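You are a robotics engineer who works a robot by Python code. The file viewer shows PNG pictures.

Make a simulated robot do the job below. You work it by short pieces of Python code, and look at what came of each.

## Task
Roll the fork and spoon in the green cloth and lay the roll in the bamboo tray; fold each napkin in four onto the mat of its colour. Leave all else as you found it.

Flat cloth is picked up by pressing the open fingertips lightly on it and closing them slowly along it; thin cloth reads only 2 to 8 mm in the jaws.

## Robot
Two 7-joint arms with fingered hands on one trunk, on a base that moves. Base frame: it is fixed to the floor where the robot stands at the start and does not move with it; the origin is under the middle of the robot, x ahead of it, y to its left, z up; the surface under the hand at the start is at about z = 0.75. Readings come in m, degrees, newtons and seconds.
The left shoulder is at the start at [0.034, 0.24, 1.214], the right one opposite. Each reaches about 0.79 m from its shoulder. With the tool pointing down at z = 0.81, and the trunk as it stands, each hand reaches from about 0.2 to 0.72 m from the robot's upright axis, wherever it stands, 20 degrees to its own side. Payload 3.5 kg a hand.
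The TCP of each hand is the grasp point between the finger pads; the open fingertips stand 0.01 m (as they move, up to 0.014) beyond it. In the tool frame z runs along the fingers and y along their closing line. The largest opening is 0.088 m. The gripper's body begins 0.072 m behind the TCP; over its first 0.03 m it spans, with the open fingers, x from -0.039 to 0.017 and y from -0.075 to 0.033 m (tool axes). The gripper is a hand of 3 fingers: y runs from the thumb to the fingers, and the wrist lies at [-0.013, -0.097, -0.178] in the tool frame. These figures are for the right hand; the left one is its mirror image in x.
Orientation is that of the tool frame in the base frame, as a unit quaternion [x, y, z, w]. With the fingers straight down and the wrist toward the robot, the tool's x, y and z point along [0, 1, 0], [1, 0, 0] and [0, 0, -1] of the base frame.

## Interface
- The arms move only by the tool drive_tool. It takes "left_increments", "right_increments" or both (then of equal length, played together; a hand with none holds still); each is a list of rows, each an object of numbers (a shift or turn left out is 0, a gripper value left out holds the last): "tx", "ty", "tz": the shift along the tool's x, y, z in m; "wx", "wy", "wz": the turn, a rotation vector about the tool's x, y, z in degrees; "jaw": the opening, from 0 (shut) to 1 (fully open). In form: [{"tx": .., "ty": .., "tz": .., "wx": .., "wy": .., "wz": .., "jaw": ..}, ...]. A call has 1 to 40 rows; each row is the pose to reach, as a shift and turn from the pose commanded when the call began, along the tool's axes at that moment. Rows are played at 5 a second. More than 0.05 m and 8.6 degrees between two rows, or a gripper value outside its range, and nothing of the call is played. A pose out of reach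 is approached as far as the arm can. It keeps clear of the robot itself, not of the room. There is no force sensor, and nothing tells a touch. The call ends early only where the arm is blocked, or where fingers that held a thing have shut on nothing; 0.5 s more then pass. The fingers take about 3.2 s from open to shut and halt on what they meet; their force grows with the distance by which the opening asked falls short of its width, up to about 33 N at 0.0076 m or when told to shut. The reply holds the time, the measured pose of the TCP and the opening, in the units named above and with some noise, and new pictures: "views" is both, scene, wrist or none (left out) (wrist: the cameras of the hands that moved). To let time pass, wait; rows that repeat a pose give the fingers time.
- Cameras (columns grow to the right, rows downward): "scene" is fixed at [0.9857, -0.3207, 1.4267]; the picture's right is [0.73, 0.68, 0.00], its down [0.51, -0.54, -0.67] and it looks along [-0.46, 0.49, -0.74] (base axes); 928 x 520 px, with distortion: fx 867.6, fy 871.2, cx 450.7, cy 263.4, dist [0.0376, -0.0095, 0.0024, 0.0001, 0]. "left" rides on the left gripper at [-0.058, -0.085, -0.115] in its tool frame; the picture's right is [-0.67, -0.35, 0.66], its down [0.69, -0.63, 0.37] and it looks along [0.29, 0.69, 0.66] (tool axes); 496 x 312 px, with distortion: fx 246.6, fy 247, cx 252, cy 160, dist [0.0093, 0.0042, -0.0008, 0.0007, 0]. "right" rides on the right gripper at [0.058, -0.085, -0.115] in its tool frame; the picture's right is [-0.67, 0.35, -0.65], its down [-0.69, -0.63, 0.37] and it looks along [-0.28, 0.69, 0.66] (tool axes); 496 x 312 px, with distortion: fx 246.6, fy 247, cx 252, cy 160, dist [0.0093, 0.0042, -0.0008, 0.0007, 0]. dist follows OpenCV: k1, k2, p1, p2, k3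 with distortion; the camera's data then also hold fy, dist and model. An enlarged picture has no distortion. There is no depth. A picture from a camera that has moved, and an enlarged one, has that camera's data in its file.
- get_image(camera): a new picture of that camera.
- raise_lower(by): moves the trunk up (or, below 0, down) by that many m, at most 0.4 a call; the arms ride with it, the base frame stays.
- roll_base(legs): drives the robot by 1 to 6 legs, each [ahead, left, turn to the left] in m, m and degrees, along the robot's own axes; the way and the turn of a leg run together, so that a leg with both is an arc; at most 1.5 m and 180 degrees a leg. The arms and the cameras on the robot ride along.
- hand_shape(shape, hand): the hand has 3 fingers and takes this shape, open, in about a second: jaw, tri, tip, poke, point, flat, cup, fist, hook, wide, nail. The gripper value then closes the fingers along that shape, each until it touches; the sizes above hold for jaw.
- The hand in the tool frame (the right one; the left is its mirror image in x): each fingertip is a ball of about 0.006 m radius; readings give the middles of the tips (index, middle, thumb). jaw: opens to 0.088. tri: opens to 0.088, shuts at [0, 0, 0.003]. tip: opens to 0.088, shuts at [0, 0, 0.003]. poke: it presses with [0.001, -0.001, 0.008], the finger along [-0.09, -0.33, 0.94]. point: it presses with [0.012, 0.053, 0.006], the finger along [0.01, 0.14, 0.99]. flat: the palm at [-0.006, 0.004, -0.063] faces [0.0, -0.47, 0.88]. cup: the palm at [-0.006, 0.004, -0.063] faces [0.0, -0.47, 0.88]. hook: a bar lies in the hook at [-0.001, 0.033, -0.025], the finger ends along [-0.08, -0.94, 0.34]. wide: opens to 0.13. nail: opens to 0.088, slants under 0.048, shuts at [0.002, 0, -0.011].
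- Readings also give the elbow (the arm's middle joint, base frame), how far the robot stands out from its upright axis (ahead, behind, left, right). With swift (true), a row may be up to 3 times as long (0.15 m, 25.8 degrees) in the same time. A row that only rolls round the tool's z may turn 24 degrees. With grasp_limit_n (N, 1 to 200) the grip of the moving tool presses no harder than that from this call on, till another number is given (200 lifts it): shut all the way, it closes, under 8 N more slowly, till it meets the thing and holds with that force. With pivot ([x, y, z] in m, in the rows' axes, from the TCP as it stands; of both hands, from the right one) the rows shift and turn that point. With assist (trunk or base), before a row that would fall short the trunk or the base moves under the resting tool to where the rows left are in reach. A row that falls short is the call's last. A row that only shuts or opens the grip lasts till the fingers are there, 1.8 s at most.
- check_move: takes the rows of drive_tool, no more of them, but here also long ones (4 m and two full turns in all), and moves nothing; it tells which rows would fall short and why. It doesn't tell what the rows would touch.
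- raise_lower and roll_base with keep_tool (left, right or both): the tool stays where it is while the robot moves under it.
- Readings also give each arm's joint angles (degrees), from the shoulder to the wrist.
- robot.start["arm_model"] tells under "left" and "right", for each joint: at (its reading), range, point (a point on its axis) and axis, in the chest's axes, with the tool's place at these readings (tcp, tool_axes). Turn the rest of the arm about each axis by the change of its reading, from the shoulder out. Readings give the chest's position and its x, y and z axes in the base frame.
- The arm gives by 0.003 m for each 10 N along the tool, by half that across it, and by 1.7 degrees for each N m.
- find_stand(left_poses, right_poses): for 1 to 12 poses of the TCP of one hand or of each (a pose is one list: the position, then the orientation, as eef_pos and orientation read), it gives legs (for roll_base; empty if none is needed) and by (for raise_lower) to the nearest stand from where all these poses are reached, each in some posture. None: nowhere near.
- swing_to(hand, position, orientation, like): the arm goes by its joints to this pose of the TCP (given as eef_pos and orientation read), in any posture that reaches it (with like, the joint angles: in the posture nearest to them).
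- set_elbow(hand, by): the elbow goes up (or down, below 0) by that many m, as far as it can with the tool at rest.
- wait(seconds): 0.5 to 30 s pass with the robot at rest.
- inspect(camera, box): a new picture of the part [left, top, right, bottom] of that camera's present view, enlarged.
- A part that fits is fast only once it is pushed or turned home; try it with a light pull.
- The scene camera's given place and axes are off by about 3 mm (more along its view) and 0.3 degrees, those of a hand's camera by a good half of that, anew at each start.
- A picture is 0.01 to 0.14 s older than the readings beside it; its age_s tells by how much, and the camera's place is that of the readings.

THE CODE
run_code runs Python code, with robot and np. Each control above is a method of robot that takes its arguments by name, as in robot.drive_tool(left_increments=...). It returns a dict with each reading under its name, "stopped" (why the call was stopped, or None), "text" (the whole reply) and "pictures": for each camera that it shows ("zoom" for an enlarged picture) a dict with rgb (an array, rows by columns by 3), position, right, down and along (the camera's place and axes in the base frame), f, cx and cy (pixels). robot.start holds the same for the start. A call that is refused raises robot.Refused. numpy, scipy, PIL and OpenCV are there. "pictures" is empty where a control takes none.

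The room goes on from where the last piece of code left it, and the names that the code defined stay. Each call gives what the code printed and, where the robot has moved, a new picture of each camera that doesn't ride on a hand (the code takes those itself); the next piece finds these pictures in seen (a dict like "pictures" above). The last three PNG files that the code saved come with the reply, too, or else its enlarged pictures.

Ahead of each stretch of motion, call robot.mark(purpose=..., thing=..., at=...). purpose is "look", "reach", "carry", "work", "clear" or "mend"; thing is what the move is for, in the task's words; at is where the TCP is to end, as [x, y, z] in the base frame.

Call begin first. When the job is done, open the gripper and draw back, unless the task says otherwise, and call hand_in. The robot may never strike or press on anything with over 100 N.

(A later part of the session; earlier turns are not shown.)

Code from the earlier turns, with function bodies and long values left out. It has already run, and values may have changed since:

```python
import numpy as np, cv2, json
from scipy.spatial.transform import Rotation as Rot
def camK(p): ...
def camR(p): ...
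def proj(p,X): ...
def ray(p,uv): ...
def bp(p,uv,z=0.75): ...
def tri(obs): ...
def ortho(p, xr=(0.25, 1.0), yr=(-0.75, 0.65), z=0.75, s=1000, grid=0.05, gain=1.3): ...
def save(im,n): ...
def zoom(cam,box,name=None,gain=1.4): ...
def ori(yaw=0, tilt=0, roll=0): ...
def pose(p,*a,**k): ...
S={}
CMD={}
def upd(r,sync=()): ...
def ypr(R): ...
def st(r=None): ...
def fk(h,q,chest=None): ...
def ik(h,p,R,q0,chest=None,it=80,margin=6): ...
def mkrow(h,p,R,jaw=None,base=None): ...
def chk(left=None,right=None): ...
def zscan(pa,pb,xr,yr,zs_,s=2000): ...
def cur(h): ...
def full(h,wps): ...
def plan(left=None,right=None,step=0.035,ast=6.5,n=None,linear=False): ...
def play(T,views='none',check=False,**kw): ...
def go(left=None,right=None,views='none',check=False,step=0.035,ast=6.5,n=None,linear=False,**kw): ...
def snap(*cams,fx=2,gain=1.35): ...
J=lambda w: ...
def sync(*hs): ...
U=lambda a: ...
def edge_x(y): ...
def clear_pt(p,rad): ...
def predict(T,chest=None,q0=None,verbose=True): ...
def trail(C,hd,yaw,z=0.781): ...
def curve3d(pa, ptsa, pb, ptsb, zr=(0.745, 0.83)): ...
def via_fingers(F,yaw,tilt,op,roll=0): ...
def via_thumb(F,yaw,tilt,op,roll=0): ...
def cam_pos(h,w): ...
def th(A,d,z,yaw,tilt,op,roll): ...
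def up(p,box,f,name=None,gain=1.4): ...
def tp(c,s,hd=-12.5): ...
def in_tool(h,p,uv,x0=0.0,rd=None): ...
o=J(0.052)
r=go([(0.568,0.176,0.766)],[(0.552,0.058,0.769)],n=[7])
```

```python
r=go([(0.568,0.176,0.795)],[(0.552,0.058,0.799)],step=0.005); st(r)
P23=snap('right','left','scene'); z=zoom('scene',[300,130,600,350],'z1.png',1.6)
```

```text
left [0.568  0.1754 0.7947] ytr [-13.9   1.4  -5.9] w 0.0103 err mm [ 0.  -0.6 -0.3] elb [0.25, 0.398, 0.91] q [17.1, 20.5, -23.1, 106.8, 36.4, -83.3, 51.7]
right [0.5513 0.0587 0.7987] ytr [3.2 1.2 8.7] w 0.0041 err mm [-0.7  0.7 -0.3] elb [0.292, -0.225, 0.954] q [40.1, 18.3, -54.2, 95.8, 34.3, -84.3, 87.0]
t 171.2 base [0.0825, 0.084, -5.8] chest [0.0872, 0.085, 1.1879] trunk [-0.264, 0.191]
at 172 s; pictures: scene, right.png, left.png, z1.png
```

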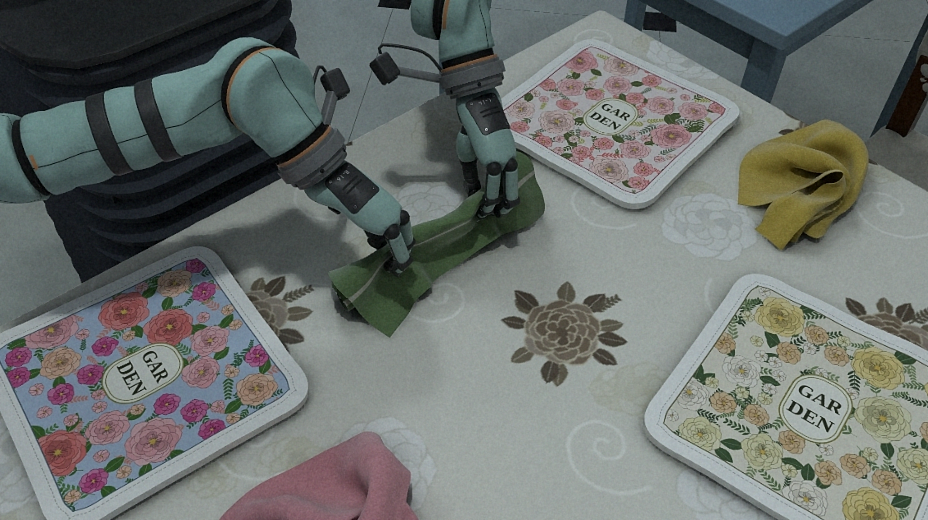

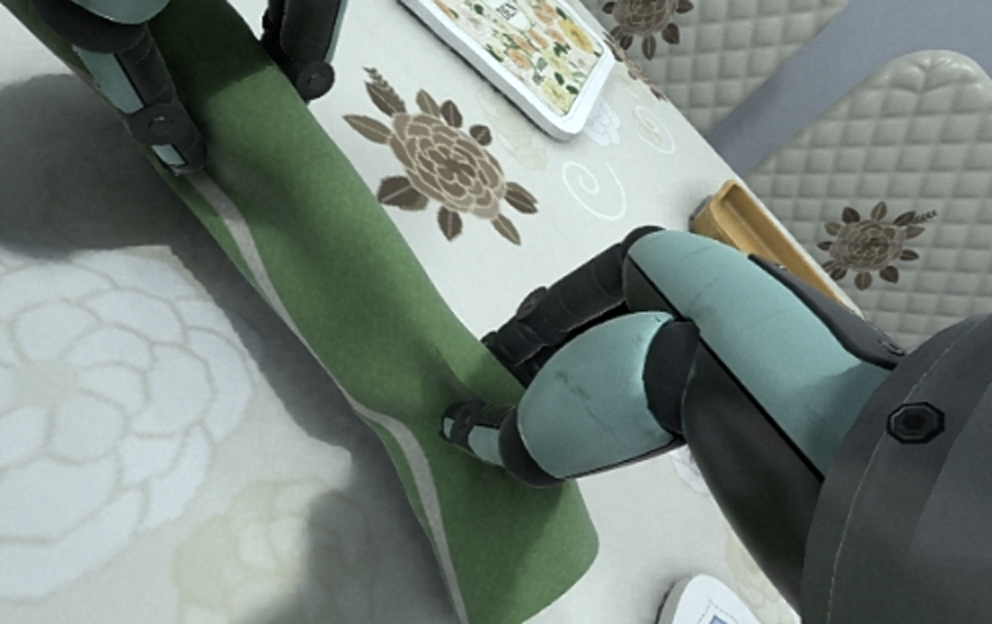

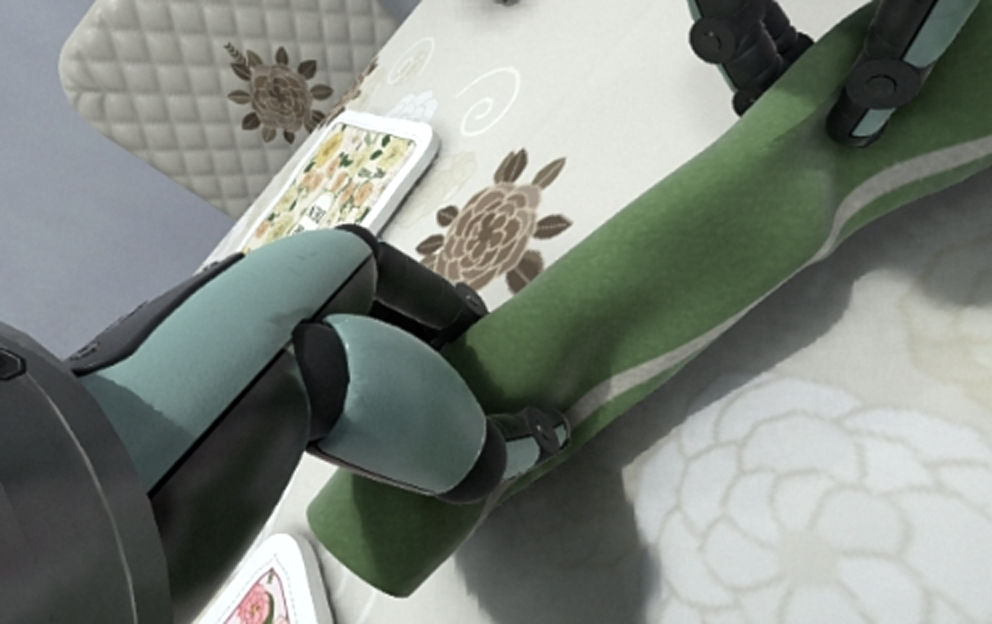

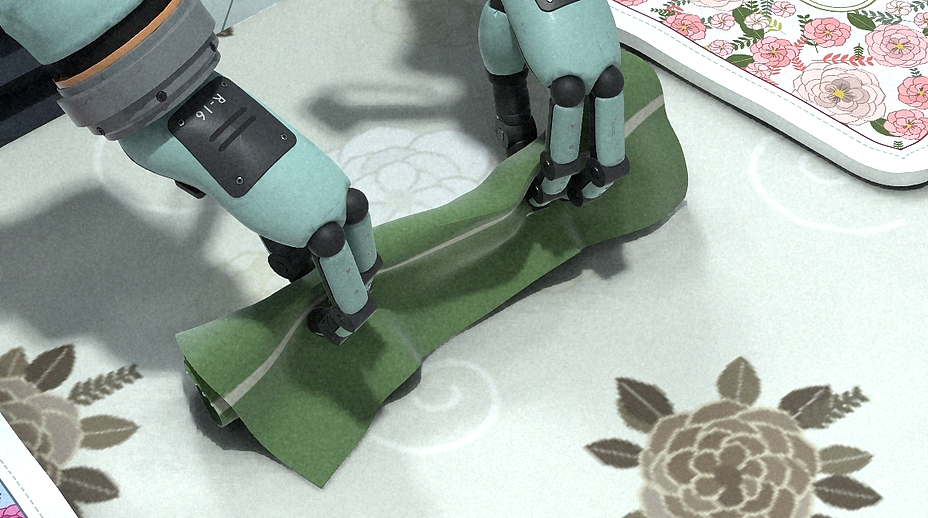

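```python
r=go([(0.568,0.176,0.812,-14,6)],[(0.552,0.056,0.830,3,6)],step=0.006); st(r)
P23=snap('right','left','scene'); z=zoom('scene',[300,210,480,350],'z1.png',1.9)
```

```text
left [0.568  0.1753 0.812 ] ytr [-14.3   6.1  -5.9] w 0.0088 err mm [ 0.  -0.7  0. ] elb [0.241, 0.403, 0.908] q [15.2, 21.1, -23.0, 110.9, 32.9, -80.6, 51.7]
right [0.5512 0.057  0.8302] ytr [2.9 5.9 8.9] w 0.0033 err mm [-0.8  1.   0.2] elb [0.29, -0.232, 0.955] q [39.8, 19.5, -53.6, 102.1, 31.8, -88.2, 90.4]
t 173.2 base [0.0825, 0.084, -5.8] chest [0.0871, 0.0851, 1.1877] trunk [-0.264, 0.191]
at 174 s; pictures: scene, right.png, left.png, z1.png
```

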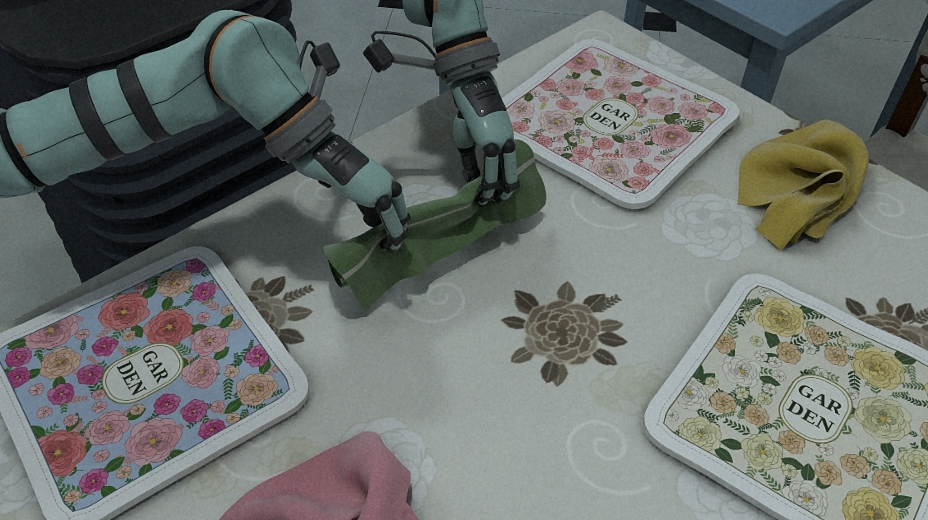

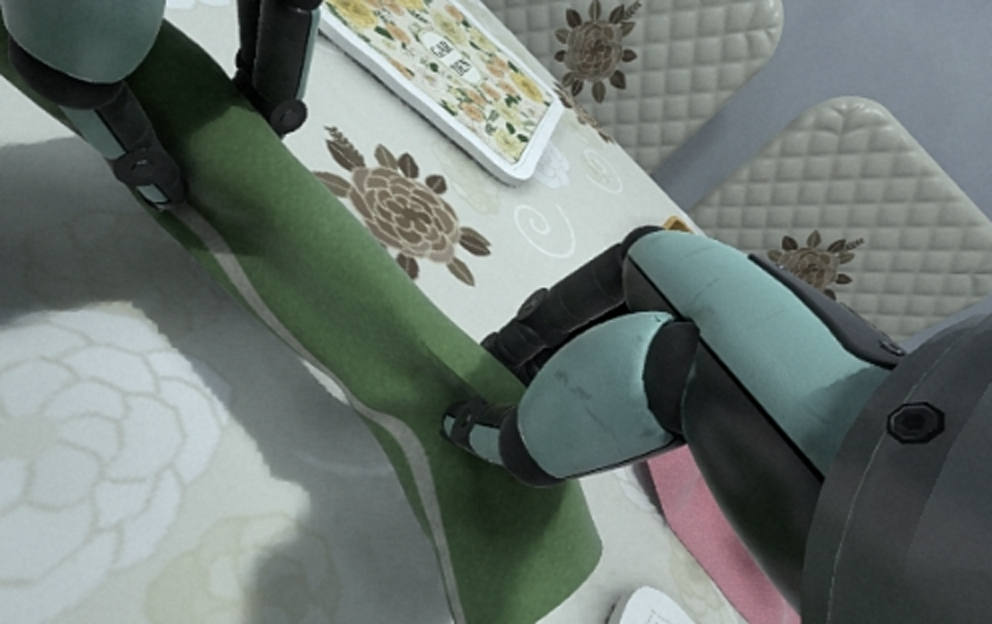

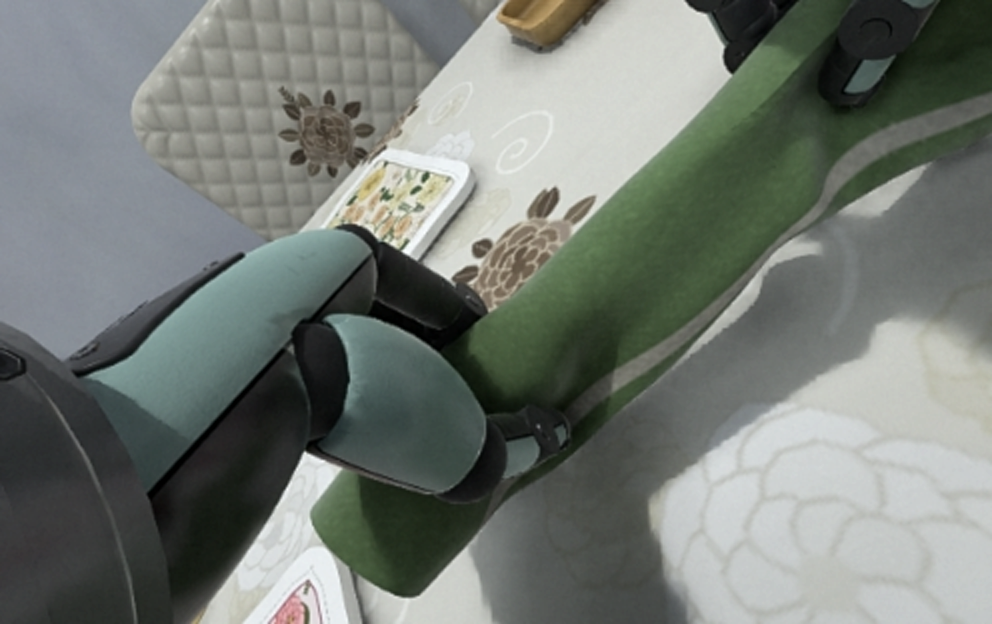

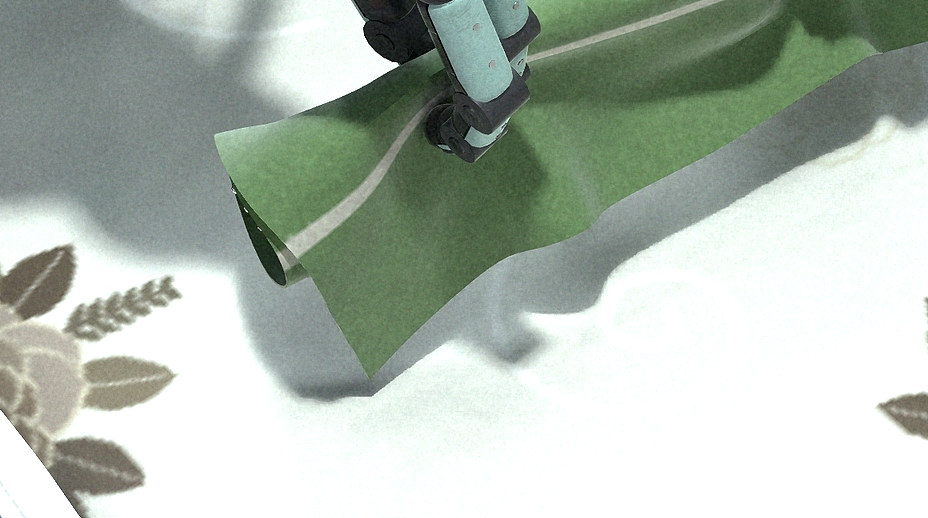

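```python
def chest_model(bx,by,hd,zc):
    x=np.interp(zc,[0.90,0.98,1.0827,1.188,1.2154,1.38],[0.135,0.092,0.043,0.004,-0.003,-0.01]); pt=np.interp(zc,[0.90,0.98,1.0827,1.188,1.2154,1.38],[27,20.5,13,5.7,4.2,0])
    return np.array([*(np.array([bx,by])+x*U(hd)),zc]),Rot.from_euler('ZY',[hd,pt],degrees=True).as_matrix()
def base(): return S['robot x, y, heading']
def drive_to(x,y,hd=None,**kw):
    bx,by,bh=base(); hd=bh if hd is None else hd
    d=np.array([x-bx,y-by]); dh=hd-bh; m=bh+dh/2
    k=1 if abs(dh)<1e-3 else np.radians(dh/2)/np.sin(np.radians(dh/2))
    r=upd(robot.roll_base(legs=[[float(k*d@U(m)),float(k*d@U(m+90)),float(dh)]],**kw),('left','right'))
    extra=[l for l in r['text'].split('\n') if not any(l.startswith(k_) for k_ in S) and l.strip()]
    if extra: print('NOTE',extra)
    return r
def trunk(by,**kw):
    r=upd(robot.raise_lower(by=by,**kw),('left','right'))
    extra=[l for l in r['text'].split('\n') if not any(l.startswith(k_) for k_ in S) and l.strip()]
    if extra: print('NOTE',extra)
    return r
Lw=[(0.59,0.168,0.86,-15,12),(0.70,0.125,0.895,-17,20)]
Rw=[(0.572,0.049,0.878,2,12),(0.677,0.007,0.913,0,20)]
T=plan(Lw,Rw,step=0.022,ast=4); predict(T); rr=play(T,check=True)
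if 'every row is in reach' in rr['text']:
    r=play(T); st(r)
    r=drive_to(0.066,-0.115); st(r)
P24=snap('right','left','scene')
```

```text
left min clear 0.124 row 5 elb [0.294 0.386 0.924] ikerr 0.0003 elbow angle 92..114 qend [ 36.  18. -22.  92.  29. -67.  47.] elb end [0.342 0.361 0.948]
right min clear 0.141 row 0 elb [ 0.294 -0.233  0.957] ikerr 0.0003 elbow angle 91..106 qend [ 52.  23. -48.  91.  26. -75.  86.] elb end [ 0.341 -0.243  1.006]
every row is in reach | rows 9
left [0.6997 0.1243 0.8956] ytr [-17.   20.1  -5.9] w 0.0085 err mm [-0.3 -0.7  0.6] elb [0.34, 0.362, 0.949] q [35.5, 18.3, -22.0, 93.2, 28.5, -67.3, 47.3]
right [0.6767 0.0083 0.9134] ytr [-0.  19.8  8.8] w 0.0037 err mm [-0.3  1.3  0.4] elb [0.339, -0.242, 1.005] q [51.3, 23.2, -47.5, 91.6, 26.6, -76.2, 86.5]
t 175.9 base [0.0825, 0.084, -5.8] chest [0.0888, 0.0844, 1.1881] trunk [-0.264, 0.191]
left [ 0.6823 -0.0739  0.8957] ytr [-17.3  20.3  -5.8] w 0.0085 err mm [0. 0. 0.] elb [0.324, 0.165, 0.948] q [35.4, 18.3, -22.1, 93.2, 28.4, -67.1, 47.2]
right [ 0.6591 -0.1903  0.9133] ytr [-0.2 19.9  8.8] w 0.0031 err mm [0. 0. 0.] elb [0.32, -0.44, 1.005] q [51.3, 23.3, -47.6, 91.6, 26.5, -76.0, 86.5]
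t 183.9 base [0.0698, -0.1126, -6.5] chest [0.0711, -0.1114, 1.1881] trunk [-0.264, 0.19]
at 184 s; pictures: scene, right.png, left.png
```

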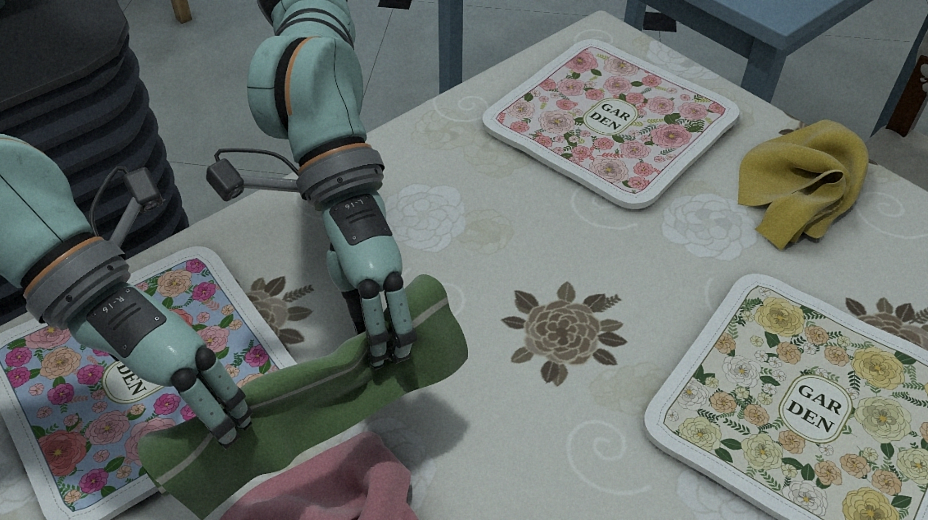

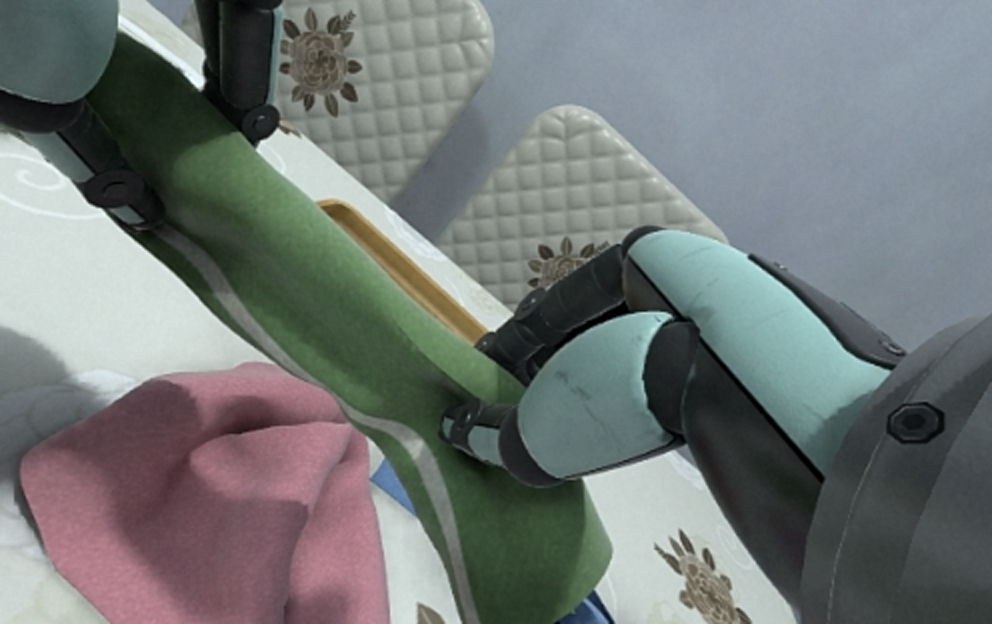

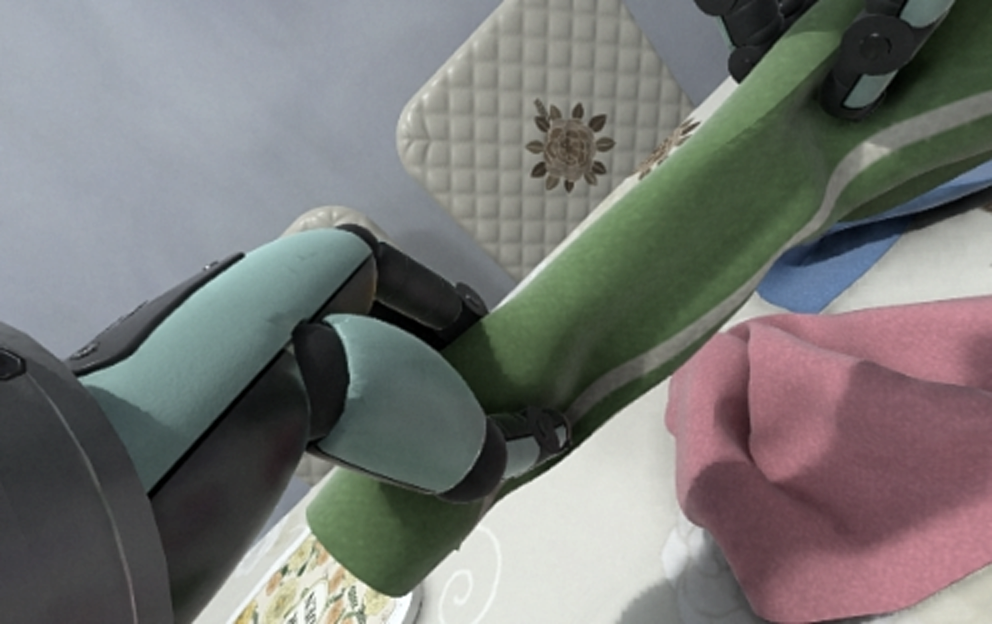

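```python
def rollpose(d,z,tilt,dz=0.016):
    c=np.array([0.902,-0.199])+d*U(-12.5)
    return (*tp(c,0.060),z,-19,tilt,-6),(*tp(c,-0.060),z+dz,-2,tilt,9)
def two(lst): return [a for a,b in lst],[b for a,b in lst]
Lw,Rw=two([rollpose(-0.125,0.885,28)])
T=plan(Lw,Rw,step=0.022,ast=4); q1=predict(T); rr=play(T,check=True)
bx,by,bh=base()
for zc in(1.0,0.96):
    ch=chest_model(bx,by,bh,zc); print('chest',zc)
    q=q1
    for zz in np.linspace(1.188,zc,6)[1:]: q=predict({h:t[-1:] for h,t in T.items()},chest_model(bx,by,bh,zz),q,verbose=abs(zz-zc)<1e-6)
    save_cmd=dict(CMD)
    for h in T: CMD[h]=(T[h][-1][:3],ori(*T[h][-1][3:6]))
    L2,R2=two([rollpose(-0.07,0.84,28),rollpose(-0.035,0.80,26),rollpose(0.01,0.772,24)])
    predict(plan(L2,R2,step=0.015),ch,q); CMD.update(save_cmd)
```

```text
left min clear 0.139 row 0 elb [0.336 0.158 0.955] ikerr 0.0001 elbow angle 54..88 qend [ 54.  13. -26.  54.  20. -34.  39.] elb end [0.392 0.107 1.008]
right min clear 0.194 row 0 elb [ 0.328 -0.438  1.01 ] ikerr 0.0000 elbow angle 60..87 qend [ 61.  19. -50.  60.  12. -47.  85.] elb end [ 0.356 -0.409  1.039]
every row is in reach | rows 6
chest 1.0
left min clear -0.003 row 0 elb [0.479 0.117 0.813] ikerr 0.0001 elbow angle 98..98 qend [ 65.  20. -12.  98.  39. -86.  51.] elb end [0.479 0.117 0.813]
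right min clear 0.053 row 0 elb [ 0.444 -0.454  0.869] ikerr 0.0001 elbow angle 99..99 qend [ 76.  29. -33.  99.  40. -93.  84.] elb end [ 0.444 -0.454  0.869]
left min clear -0.000 row 0 elb [0.481 0.116 0.816] ikerr 0.0001 elbow angle 35..94 qend [ 85.  15. -21.  35.  36. -39.  26.] elb end [0.519 0.052 0.896]
right min clear 0.054 row 0 elb [ 0.445 -0.454  0.87 ] ikerr 0.0001 elbow angle 46..96 qend [ 87.  21. -43.  46.  33. -47.  62.] elb end [ 0.472 -0.396  0.905]
chest 0.96
left min clear -0.034 row 0 elb [0.508 0.105 0.782] ikerr 0.0002 elbow angle 103..103 qend [ 71.  20.  -9. 103.  44. -98.  55.] elb end [0.508 0.105 0.782]
right min clear 0.022 row 0 elb [ 0.472 -0.448  0.838] ikerr 0.0001 elbow angle 103..103 qend [  81.   29.  -28.  103.   46. -104.   86.] elb end [ 0.472 -0.448  0.838]
left min clear -0.033 row 0 elb [0.508 0.106 0.783] ikerr 0.0000 elbow angle 53..100 qend [ 84.  18. -17.  53.  35. -54.  34.] elb end [0.535 0.07  0.834]
right min clear 0.021 row 6 elb [ 0.472 -0.448  0.837] ikerr 0.0000 elbow angle 59..100 qend [ 87.  26. -38.  59.  36. -60.  65.] elb end [ 0.487 -0.42   0.859]
at 184 s; pictures: scene
```

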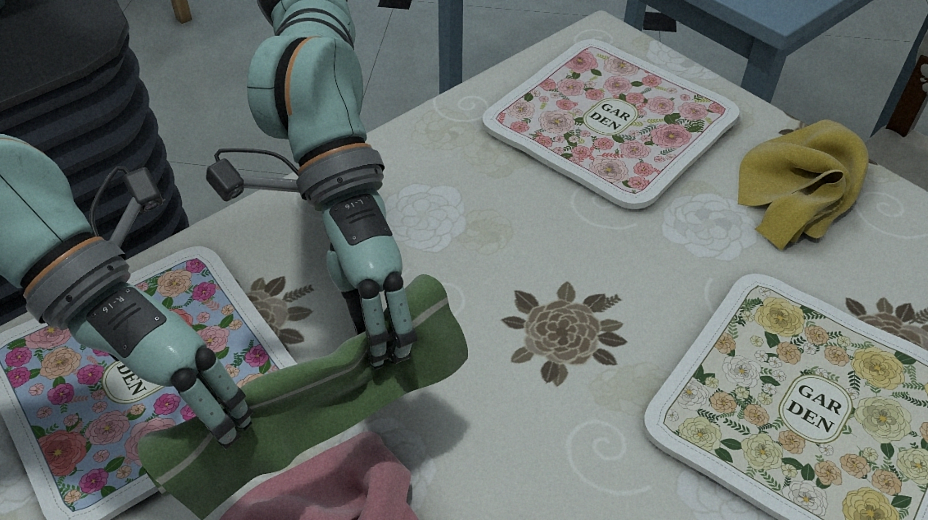

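```python
Lw,Rw=two([rollpose(-0.095,0.885,28)])
T=plan(Lw,Rw,step=0.022,ast=4); predict(T); rr=play(T,check=True)
if 'every row is in reach' in rr['text']:
    r=play(T); st(r)
    r=trunk(-0.14,keep_tool='both'); st(r); print(S['chest axes'],S['stands out'])
P24=snap('right','left','scene')
```

```text
left min clear 0.140 row 0 elb [0.338 0.157 0.956] ikerr 0.0001 elbow angle 35..87 qend [ 63.  11. -29.  35.  24. -23.  33.] elb end [0.414 0.078 1.047]
right min clear 0.195 row 0 elb [ 0.329 -0.437  1.011] ikerr 0.0001 elbow angle 46..86 qend [ 66.  16. -51.  46.  12. -38.  81.] elb end [ 0.372 -0.385  1.059]
every row is in reach | rows 7
left [ 0.8238 -0.1212  0.884 ] ytr [-19.3  27.9  -5.9] w 0.0084 err mm [ 1.6 -1.3 -1. ] elb [0.411, 0.078, 1.047] q [63.0, 10.8, -27.9, 36.1, 24.5, -23.8, 31.3]
right [ 0.7968 -0.2374  0.9006] ytr [-2.1 27.8  9.1] w 0.002 err mm [ 0.5 -0.4 -0.4] elb [0.368, -0.387, 1.058] q [65.7, 16.0, -50.1, 47.6, 12.7, -39.0, 80.3]
t 185.8 base [0.0698, -0.1126, -6.5] chest [0.0726, -0.1127, 1.1883] trunk [-0.264, 0.19]
left [ 0.822  -0.1212  0.8869] ytr [-19.3  28.1  -5.8] w 0.0084 err mm [0. 0. 0.] elb [0.462, 0.117, 0.875] q [67.5, 20.1, -17.0, 80.4, 34.2, -68.5, 45.4]
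right [ 0.7957 -0.2374  0.9021] ytr [-2.1 27.8  9.1] w 0.0016 err mm [0. 0. 0.] elb [0.423, -0.449, 0.925] q [76.1, 29.9, -38.5, 84.3, 34.9, -75.9, 80.2]
t 188.9 base [0.0697, -0.1126, -6.5] chest [0.127, -0.1184, 1.0399] trunk [-0.124, 0.33]
[[0.9534, -0.1015, -0.2841], [0.1059, 0.9944, 0.0], [0.2825, -0.0301, 0.9588]] [0.78, 0.26, 0.34, 0.37]
at 189 s; pictures: scene, right.png, left.png
```

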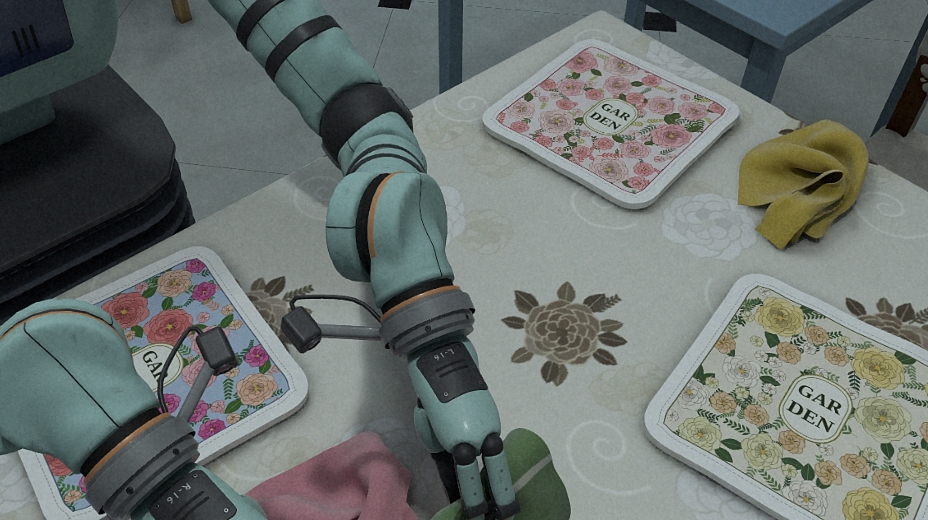

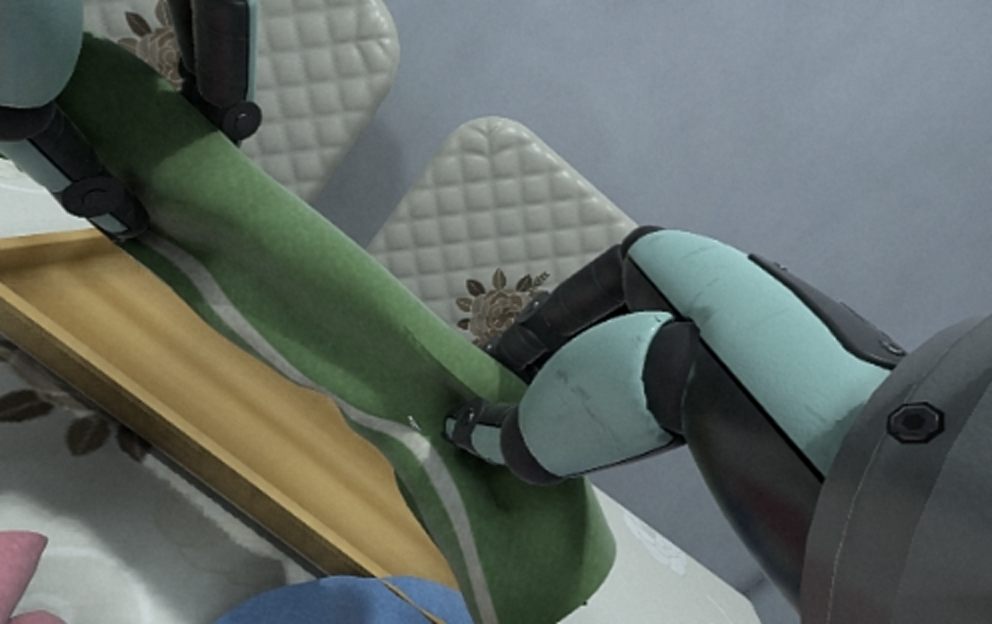

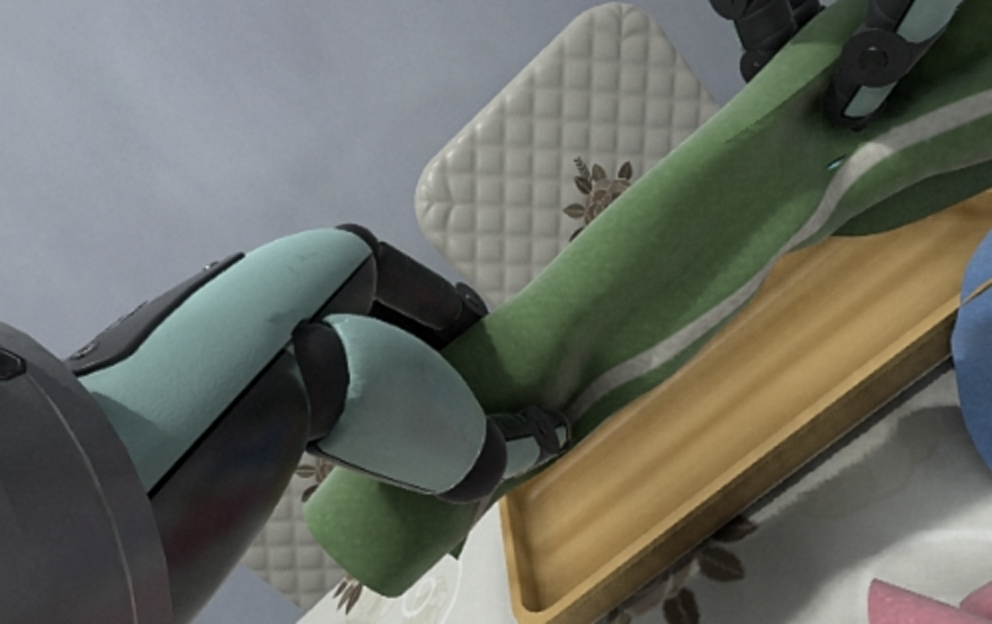

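```python
save(np.hstack([ortho(P24[c],(0.74,1.02),(-0.40,0.02),0.775,2000,0.02) for c in('left','right')]),'o.png')
L2,R2=two([rollpose(-0.055,0.845,28),rollpose(-0.025,0.80,27),rollpose(0.015,0.770,26,0.008)])
T=plan(L2,R2,step=0.012); predict(T); rr=play(T,check=True)
for zc in(1.01,0.99): predict(T,chest_model(*base(),zc))
```

```text
left min clear 0.060 row 0 elb [0.467 0.114 0.876] ikerr 0.0237 elbow angle 11..77 qend [ 94.  13. -89.  11.  90. -10.  23.] elb end [0.492 0.021 0.963]
right min clear 0.087 row 14 elb [ 0.454 -0.321  0.966] ikerr 0.0077 elbow angle 11..81 qend [ 92.  10. -62.  11.  43. -18.  55.] elb end [ 0.454 -0.321  0.966]
left hand would fall short: row 13, 14, 15 (row 13: the arm is stretched; short by 0.007 m and 0.0 degrees; the last pose is in reach with the trunk moved by -0.1 m; with assist the robot looks for a place from which the rows are in reach)
right hand would fall short: row 15 (row 15: the arm is stretched; short by 0.01 m and 0.0 degrees; the last pose is in reach with the trunk moved by -0.1 m; with assist the robot looks for a place from which the rows are in reach) | rows 15
left min clear 0.028 row 0 elb [0.488 0.114 0.844] ikerr 0.0003 elbow angle 24..85 qend [ 88.  13. -24.  24.  38. -28.  21.] elb end [0.516 0.037 0.921]
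right min clear 0.079 row 7 elb [ 0.451 -0.436  0.895] ikerr 0.0003 elbow angle 38..87 qend [ 87.  19. -47.  38.  29. -38.  64.] elb end [ 0.468 -0.383  0.916]
left min clear 0.010 row 0 elb [0.5   0.111 0.826] ikerr 0.0001 elbow angle 38..88 qend [ 85.  16. -22.  38.  34. -39.  29.] elb end [0.523 0.058 0.879]
right min clear 0.060 row 8 elb [ 0.461 -0.439  0.876] ikerr 0.0003 elbow angle 47..90 qend [ 87.  22. -44.  47.  30. -46.  66.] elb end [ 0.475 -0.402  0.891]
at 189 s; pictures: scene, o.png
```

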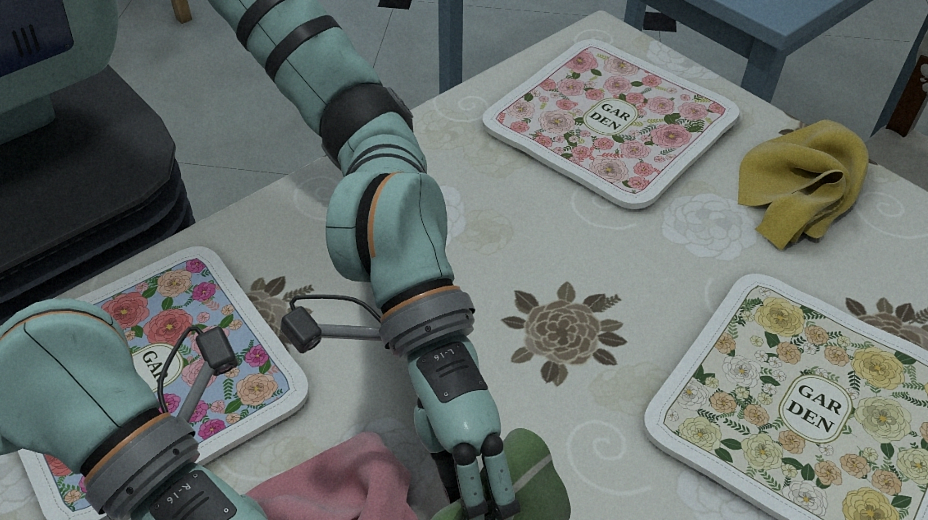

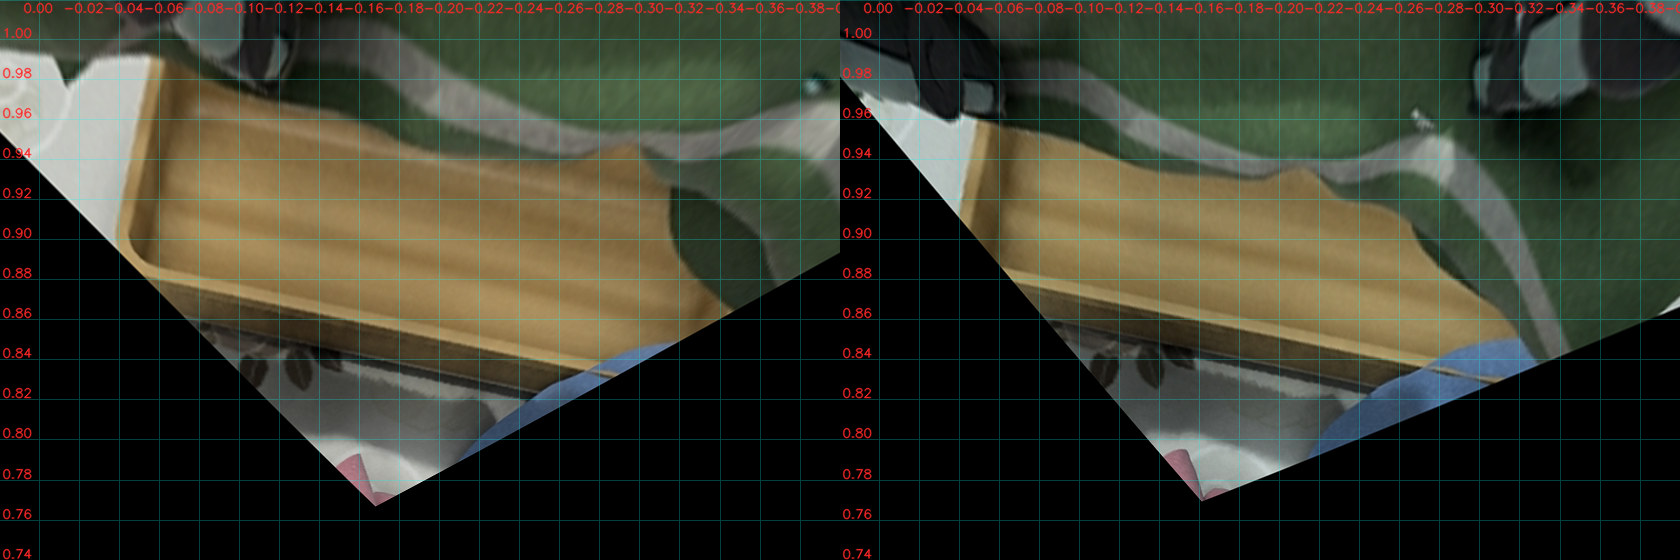

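```python
L1,R1=two([rollpose(-0.04,0.845,28)])
r=go(L1,R1,step=0.018); st(r)
r=trunk(-0.05,keep_tool='both'); st(r)
L2,R2=two([rollpose(-0.034,0.812,28,0.012),rollpose(-0.008,0.790,27,0.012),rollpose(0.017,0.771,26,0.008)])
T=plan(L2,R2,step=0.009); predict(T); rr=play(T,check=True)
if 'every row is in reach' in rr['text']: r=play(T); st(r)
P25=snap('right','left','scene')
```

```text
left [ 0.8763 -0.1314  0.8442] ytr [-18.9  27.9  -6.1] w 0.0084 err mm [ 0.4  0.4 -0.8] elb [0.477, 0.091, 0.903] q [74.5, 17.6, -19.9, 57.0, 31.0, -49.4, 37.2]
right [ 0.8511 -0.2483  0.8611] ytr [-2.1 28.2  8.8] w 0.0016 err mm [1.1 0.6 0.1] elb [0.434, -0.422, 0.934] q [79.8, 25.7, -41.8, 63.8, 28.9, -57.3, 73.0]
t 190.7 base [0.0698, -0.1126, -6.5] chest [0.1275, -0.1184, 1.0398] trunk [-0.124, 0.33]
left [ 0.8758 -0.1318  0.845 ] ytr [-18.9  27.9  -6.1] w 0.0084 err mm [0. 0. 0.] elb [0.506, 0.097, 0.839] q [79.4, 20.8, -15.7, 71.5, 35.6, -66.7, 42.9]
right [ 0.8503 -0.2488  0.8615] ytr [-2.1 28.2  8.8] w 0.0016 err mm [0. 0. 0.] elb [0.462, -0.442, 0.882] q [86.2, 31.0, -37.2, 76.5, 37.1, -72.3, 74.9]
t 192.4 base [0.0698, -0.1126, -6.5] chest [0.1544, -0.1213, 0.9774] trunk [-0.074, 0.38]
left min clear 0.011 row 4 elb [0.505 0.096 0.827] ikerr 0.0002 elbow angle 36..71 qend [ 89.  16. -21.  36.  35. -39.  28.] elb end [0.523 0.053 0.878]
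right min clear 0.048 row 5 elb [ 0.462 -0.439  0.864] ikerr 0.0002 elbow angle 48..76 qend [ 90.  24. -43.  48.  32. -47.  65.] elb end [ 0.477 -0.402  0.883]
every row is in reach | rows 13
left [ 0.9325 -0.144   0.7707] ytr [-18.8  26.2  -5.7] w 0.0085 err mm [ 0.9  0.1 -0.3] elb [0.519, 0.052, 0.882] q [89.8, 15.9, -20.6, 34.9, 34.5, -38.7, 27.3]
right [ 0.9062 -0.2611  0.7818] ytr [-1.8 26.2  9.2] w 0.0016 err mm [0.6 0.2 2.8] elb [0.472, -0.4001, 0.885] q [89.6, 23.8, -41.8, 48.0, 32.2, -47.0, 63.4]
t 195.7 base [0.0697, -0.1126, -6.5] chest [0.1529, -0.1211, 0.9777] trunk [-0.074, 0.38]
at 198 s; pictures: scene, right.png, left.png
```

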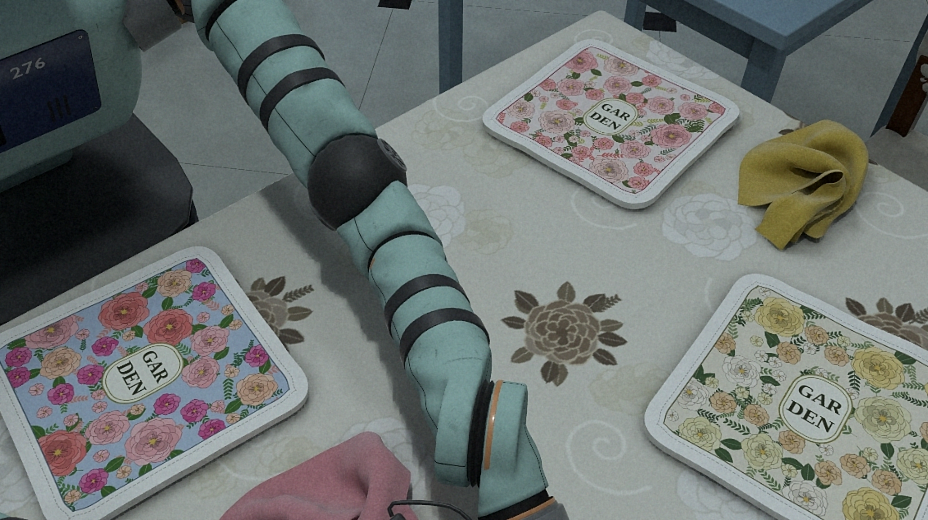

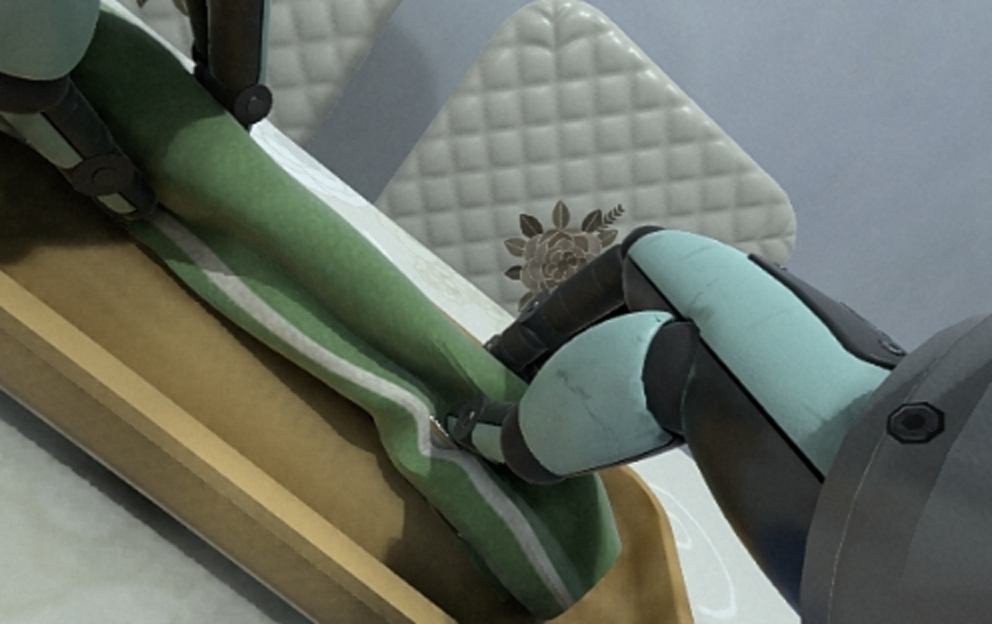

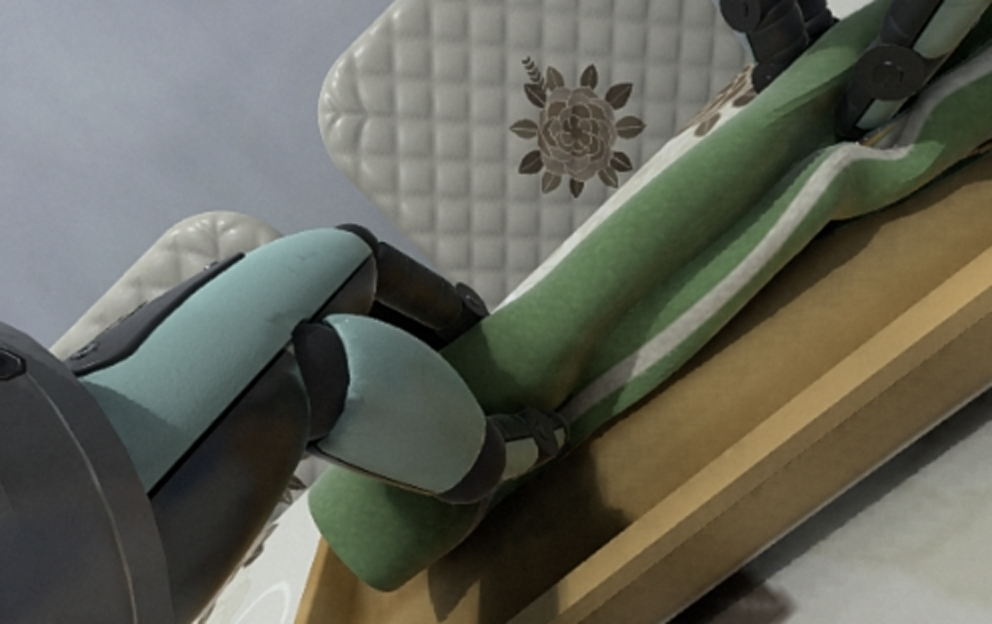

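```python
robot.mark(purpose='clear',thing='roll',at=[0.83,-0.10,0.88])
a,b=rollpose(0.017,0.777,24,0.010); a2,b2=rollpose(0.012,0.81,22,0.006); a3,b3=rollpose(-0.045,0.875,12,0)
L2=[a+(J(0.034),),a2+(J(0.042),),(a3[0],a3[1]+0.03,*a3[2:],J(0.042))]; R2=[b+(J(0.026),),b2+(J(0.034),),(b3[0],b3[1]-0.02,*b3[2:],J(0.042))]
T=plan(L2,R2,step=[0.01,0.008,0.02],n=[7,0,0]); predict(T); rr=play(T,check=True)
if 'every row is in reach' in rr['text']: r=play(T); st(r)
P26=snap('right','left','scene')
save(np.hstack([ortho(P26[c],(0.78,1.04),(-0.40,0.02),0.775,2000,0.02) for c in('left','right')]),'o.png')
```

```text
left min clear 0.066 row 0 elb [0.522 0.051 0.882] ikerr 0.0001 elbow angle 32..60 qend [ 90.  23. -12.  60.  54. -87.  40.] elb end [0.531 0.09  0.895]
right min clear 0.068 row 0 elb [ 0.476 -0.398  0.884] ikerr 0.0003 elbow angle 46..64 qend [ 94.  31. -34.  64.  61. -83.  64.] elb end [ 0.479 -0.432  0.922]
every row is in reach | rows 17
left [ 0.872  -0.0996  0.8729] ytr [-18.9  12.   -5.6] w 0.0413 err mm [ 0.9  1.1 -2.1] elb [0.527, 0.091, 0.895] q [89.8, 23.0, -11.2, 61.1, 53.7, -87.8, 40.5]
right [ 0.8457 -0.2688  0.8735] ytr [-1.6 12.2  9.1] w 0.042 err mm [ 0.6 -1.  -1.5] elb [0.475, -0.436, 0.925] q [94.2, 32.1, -35.1, 65.3, 61.6, -82.4, 64.4]
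t 202.6 base [0.0698, -0.1126, -6.5] chest [0.1547, -0.1214, 0.9774] trunk [-0.074, 0.38]
at 203 s; pictures: scene, right.png, left.png, o.png
```

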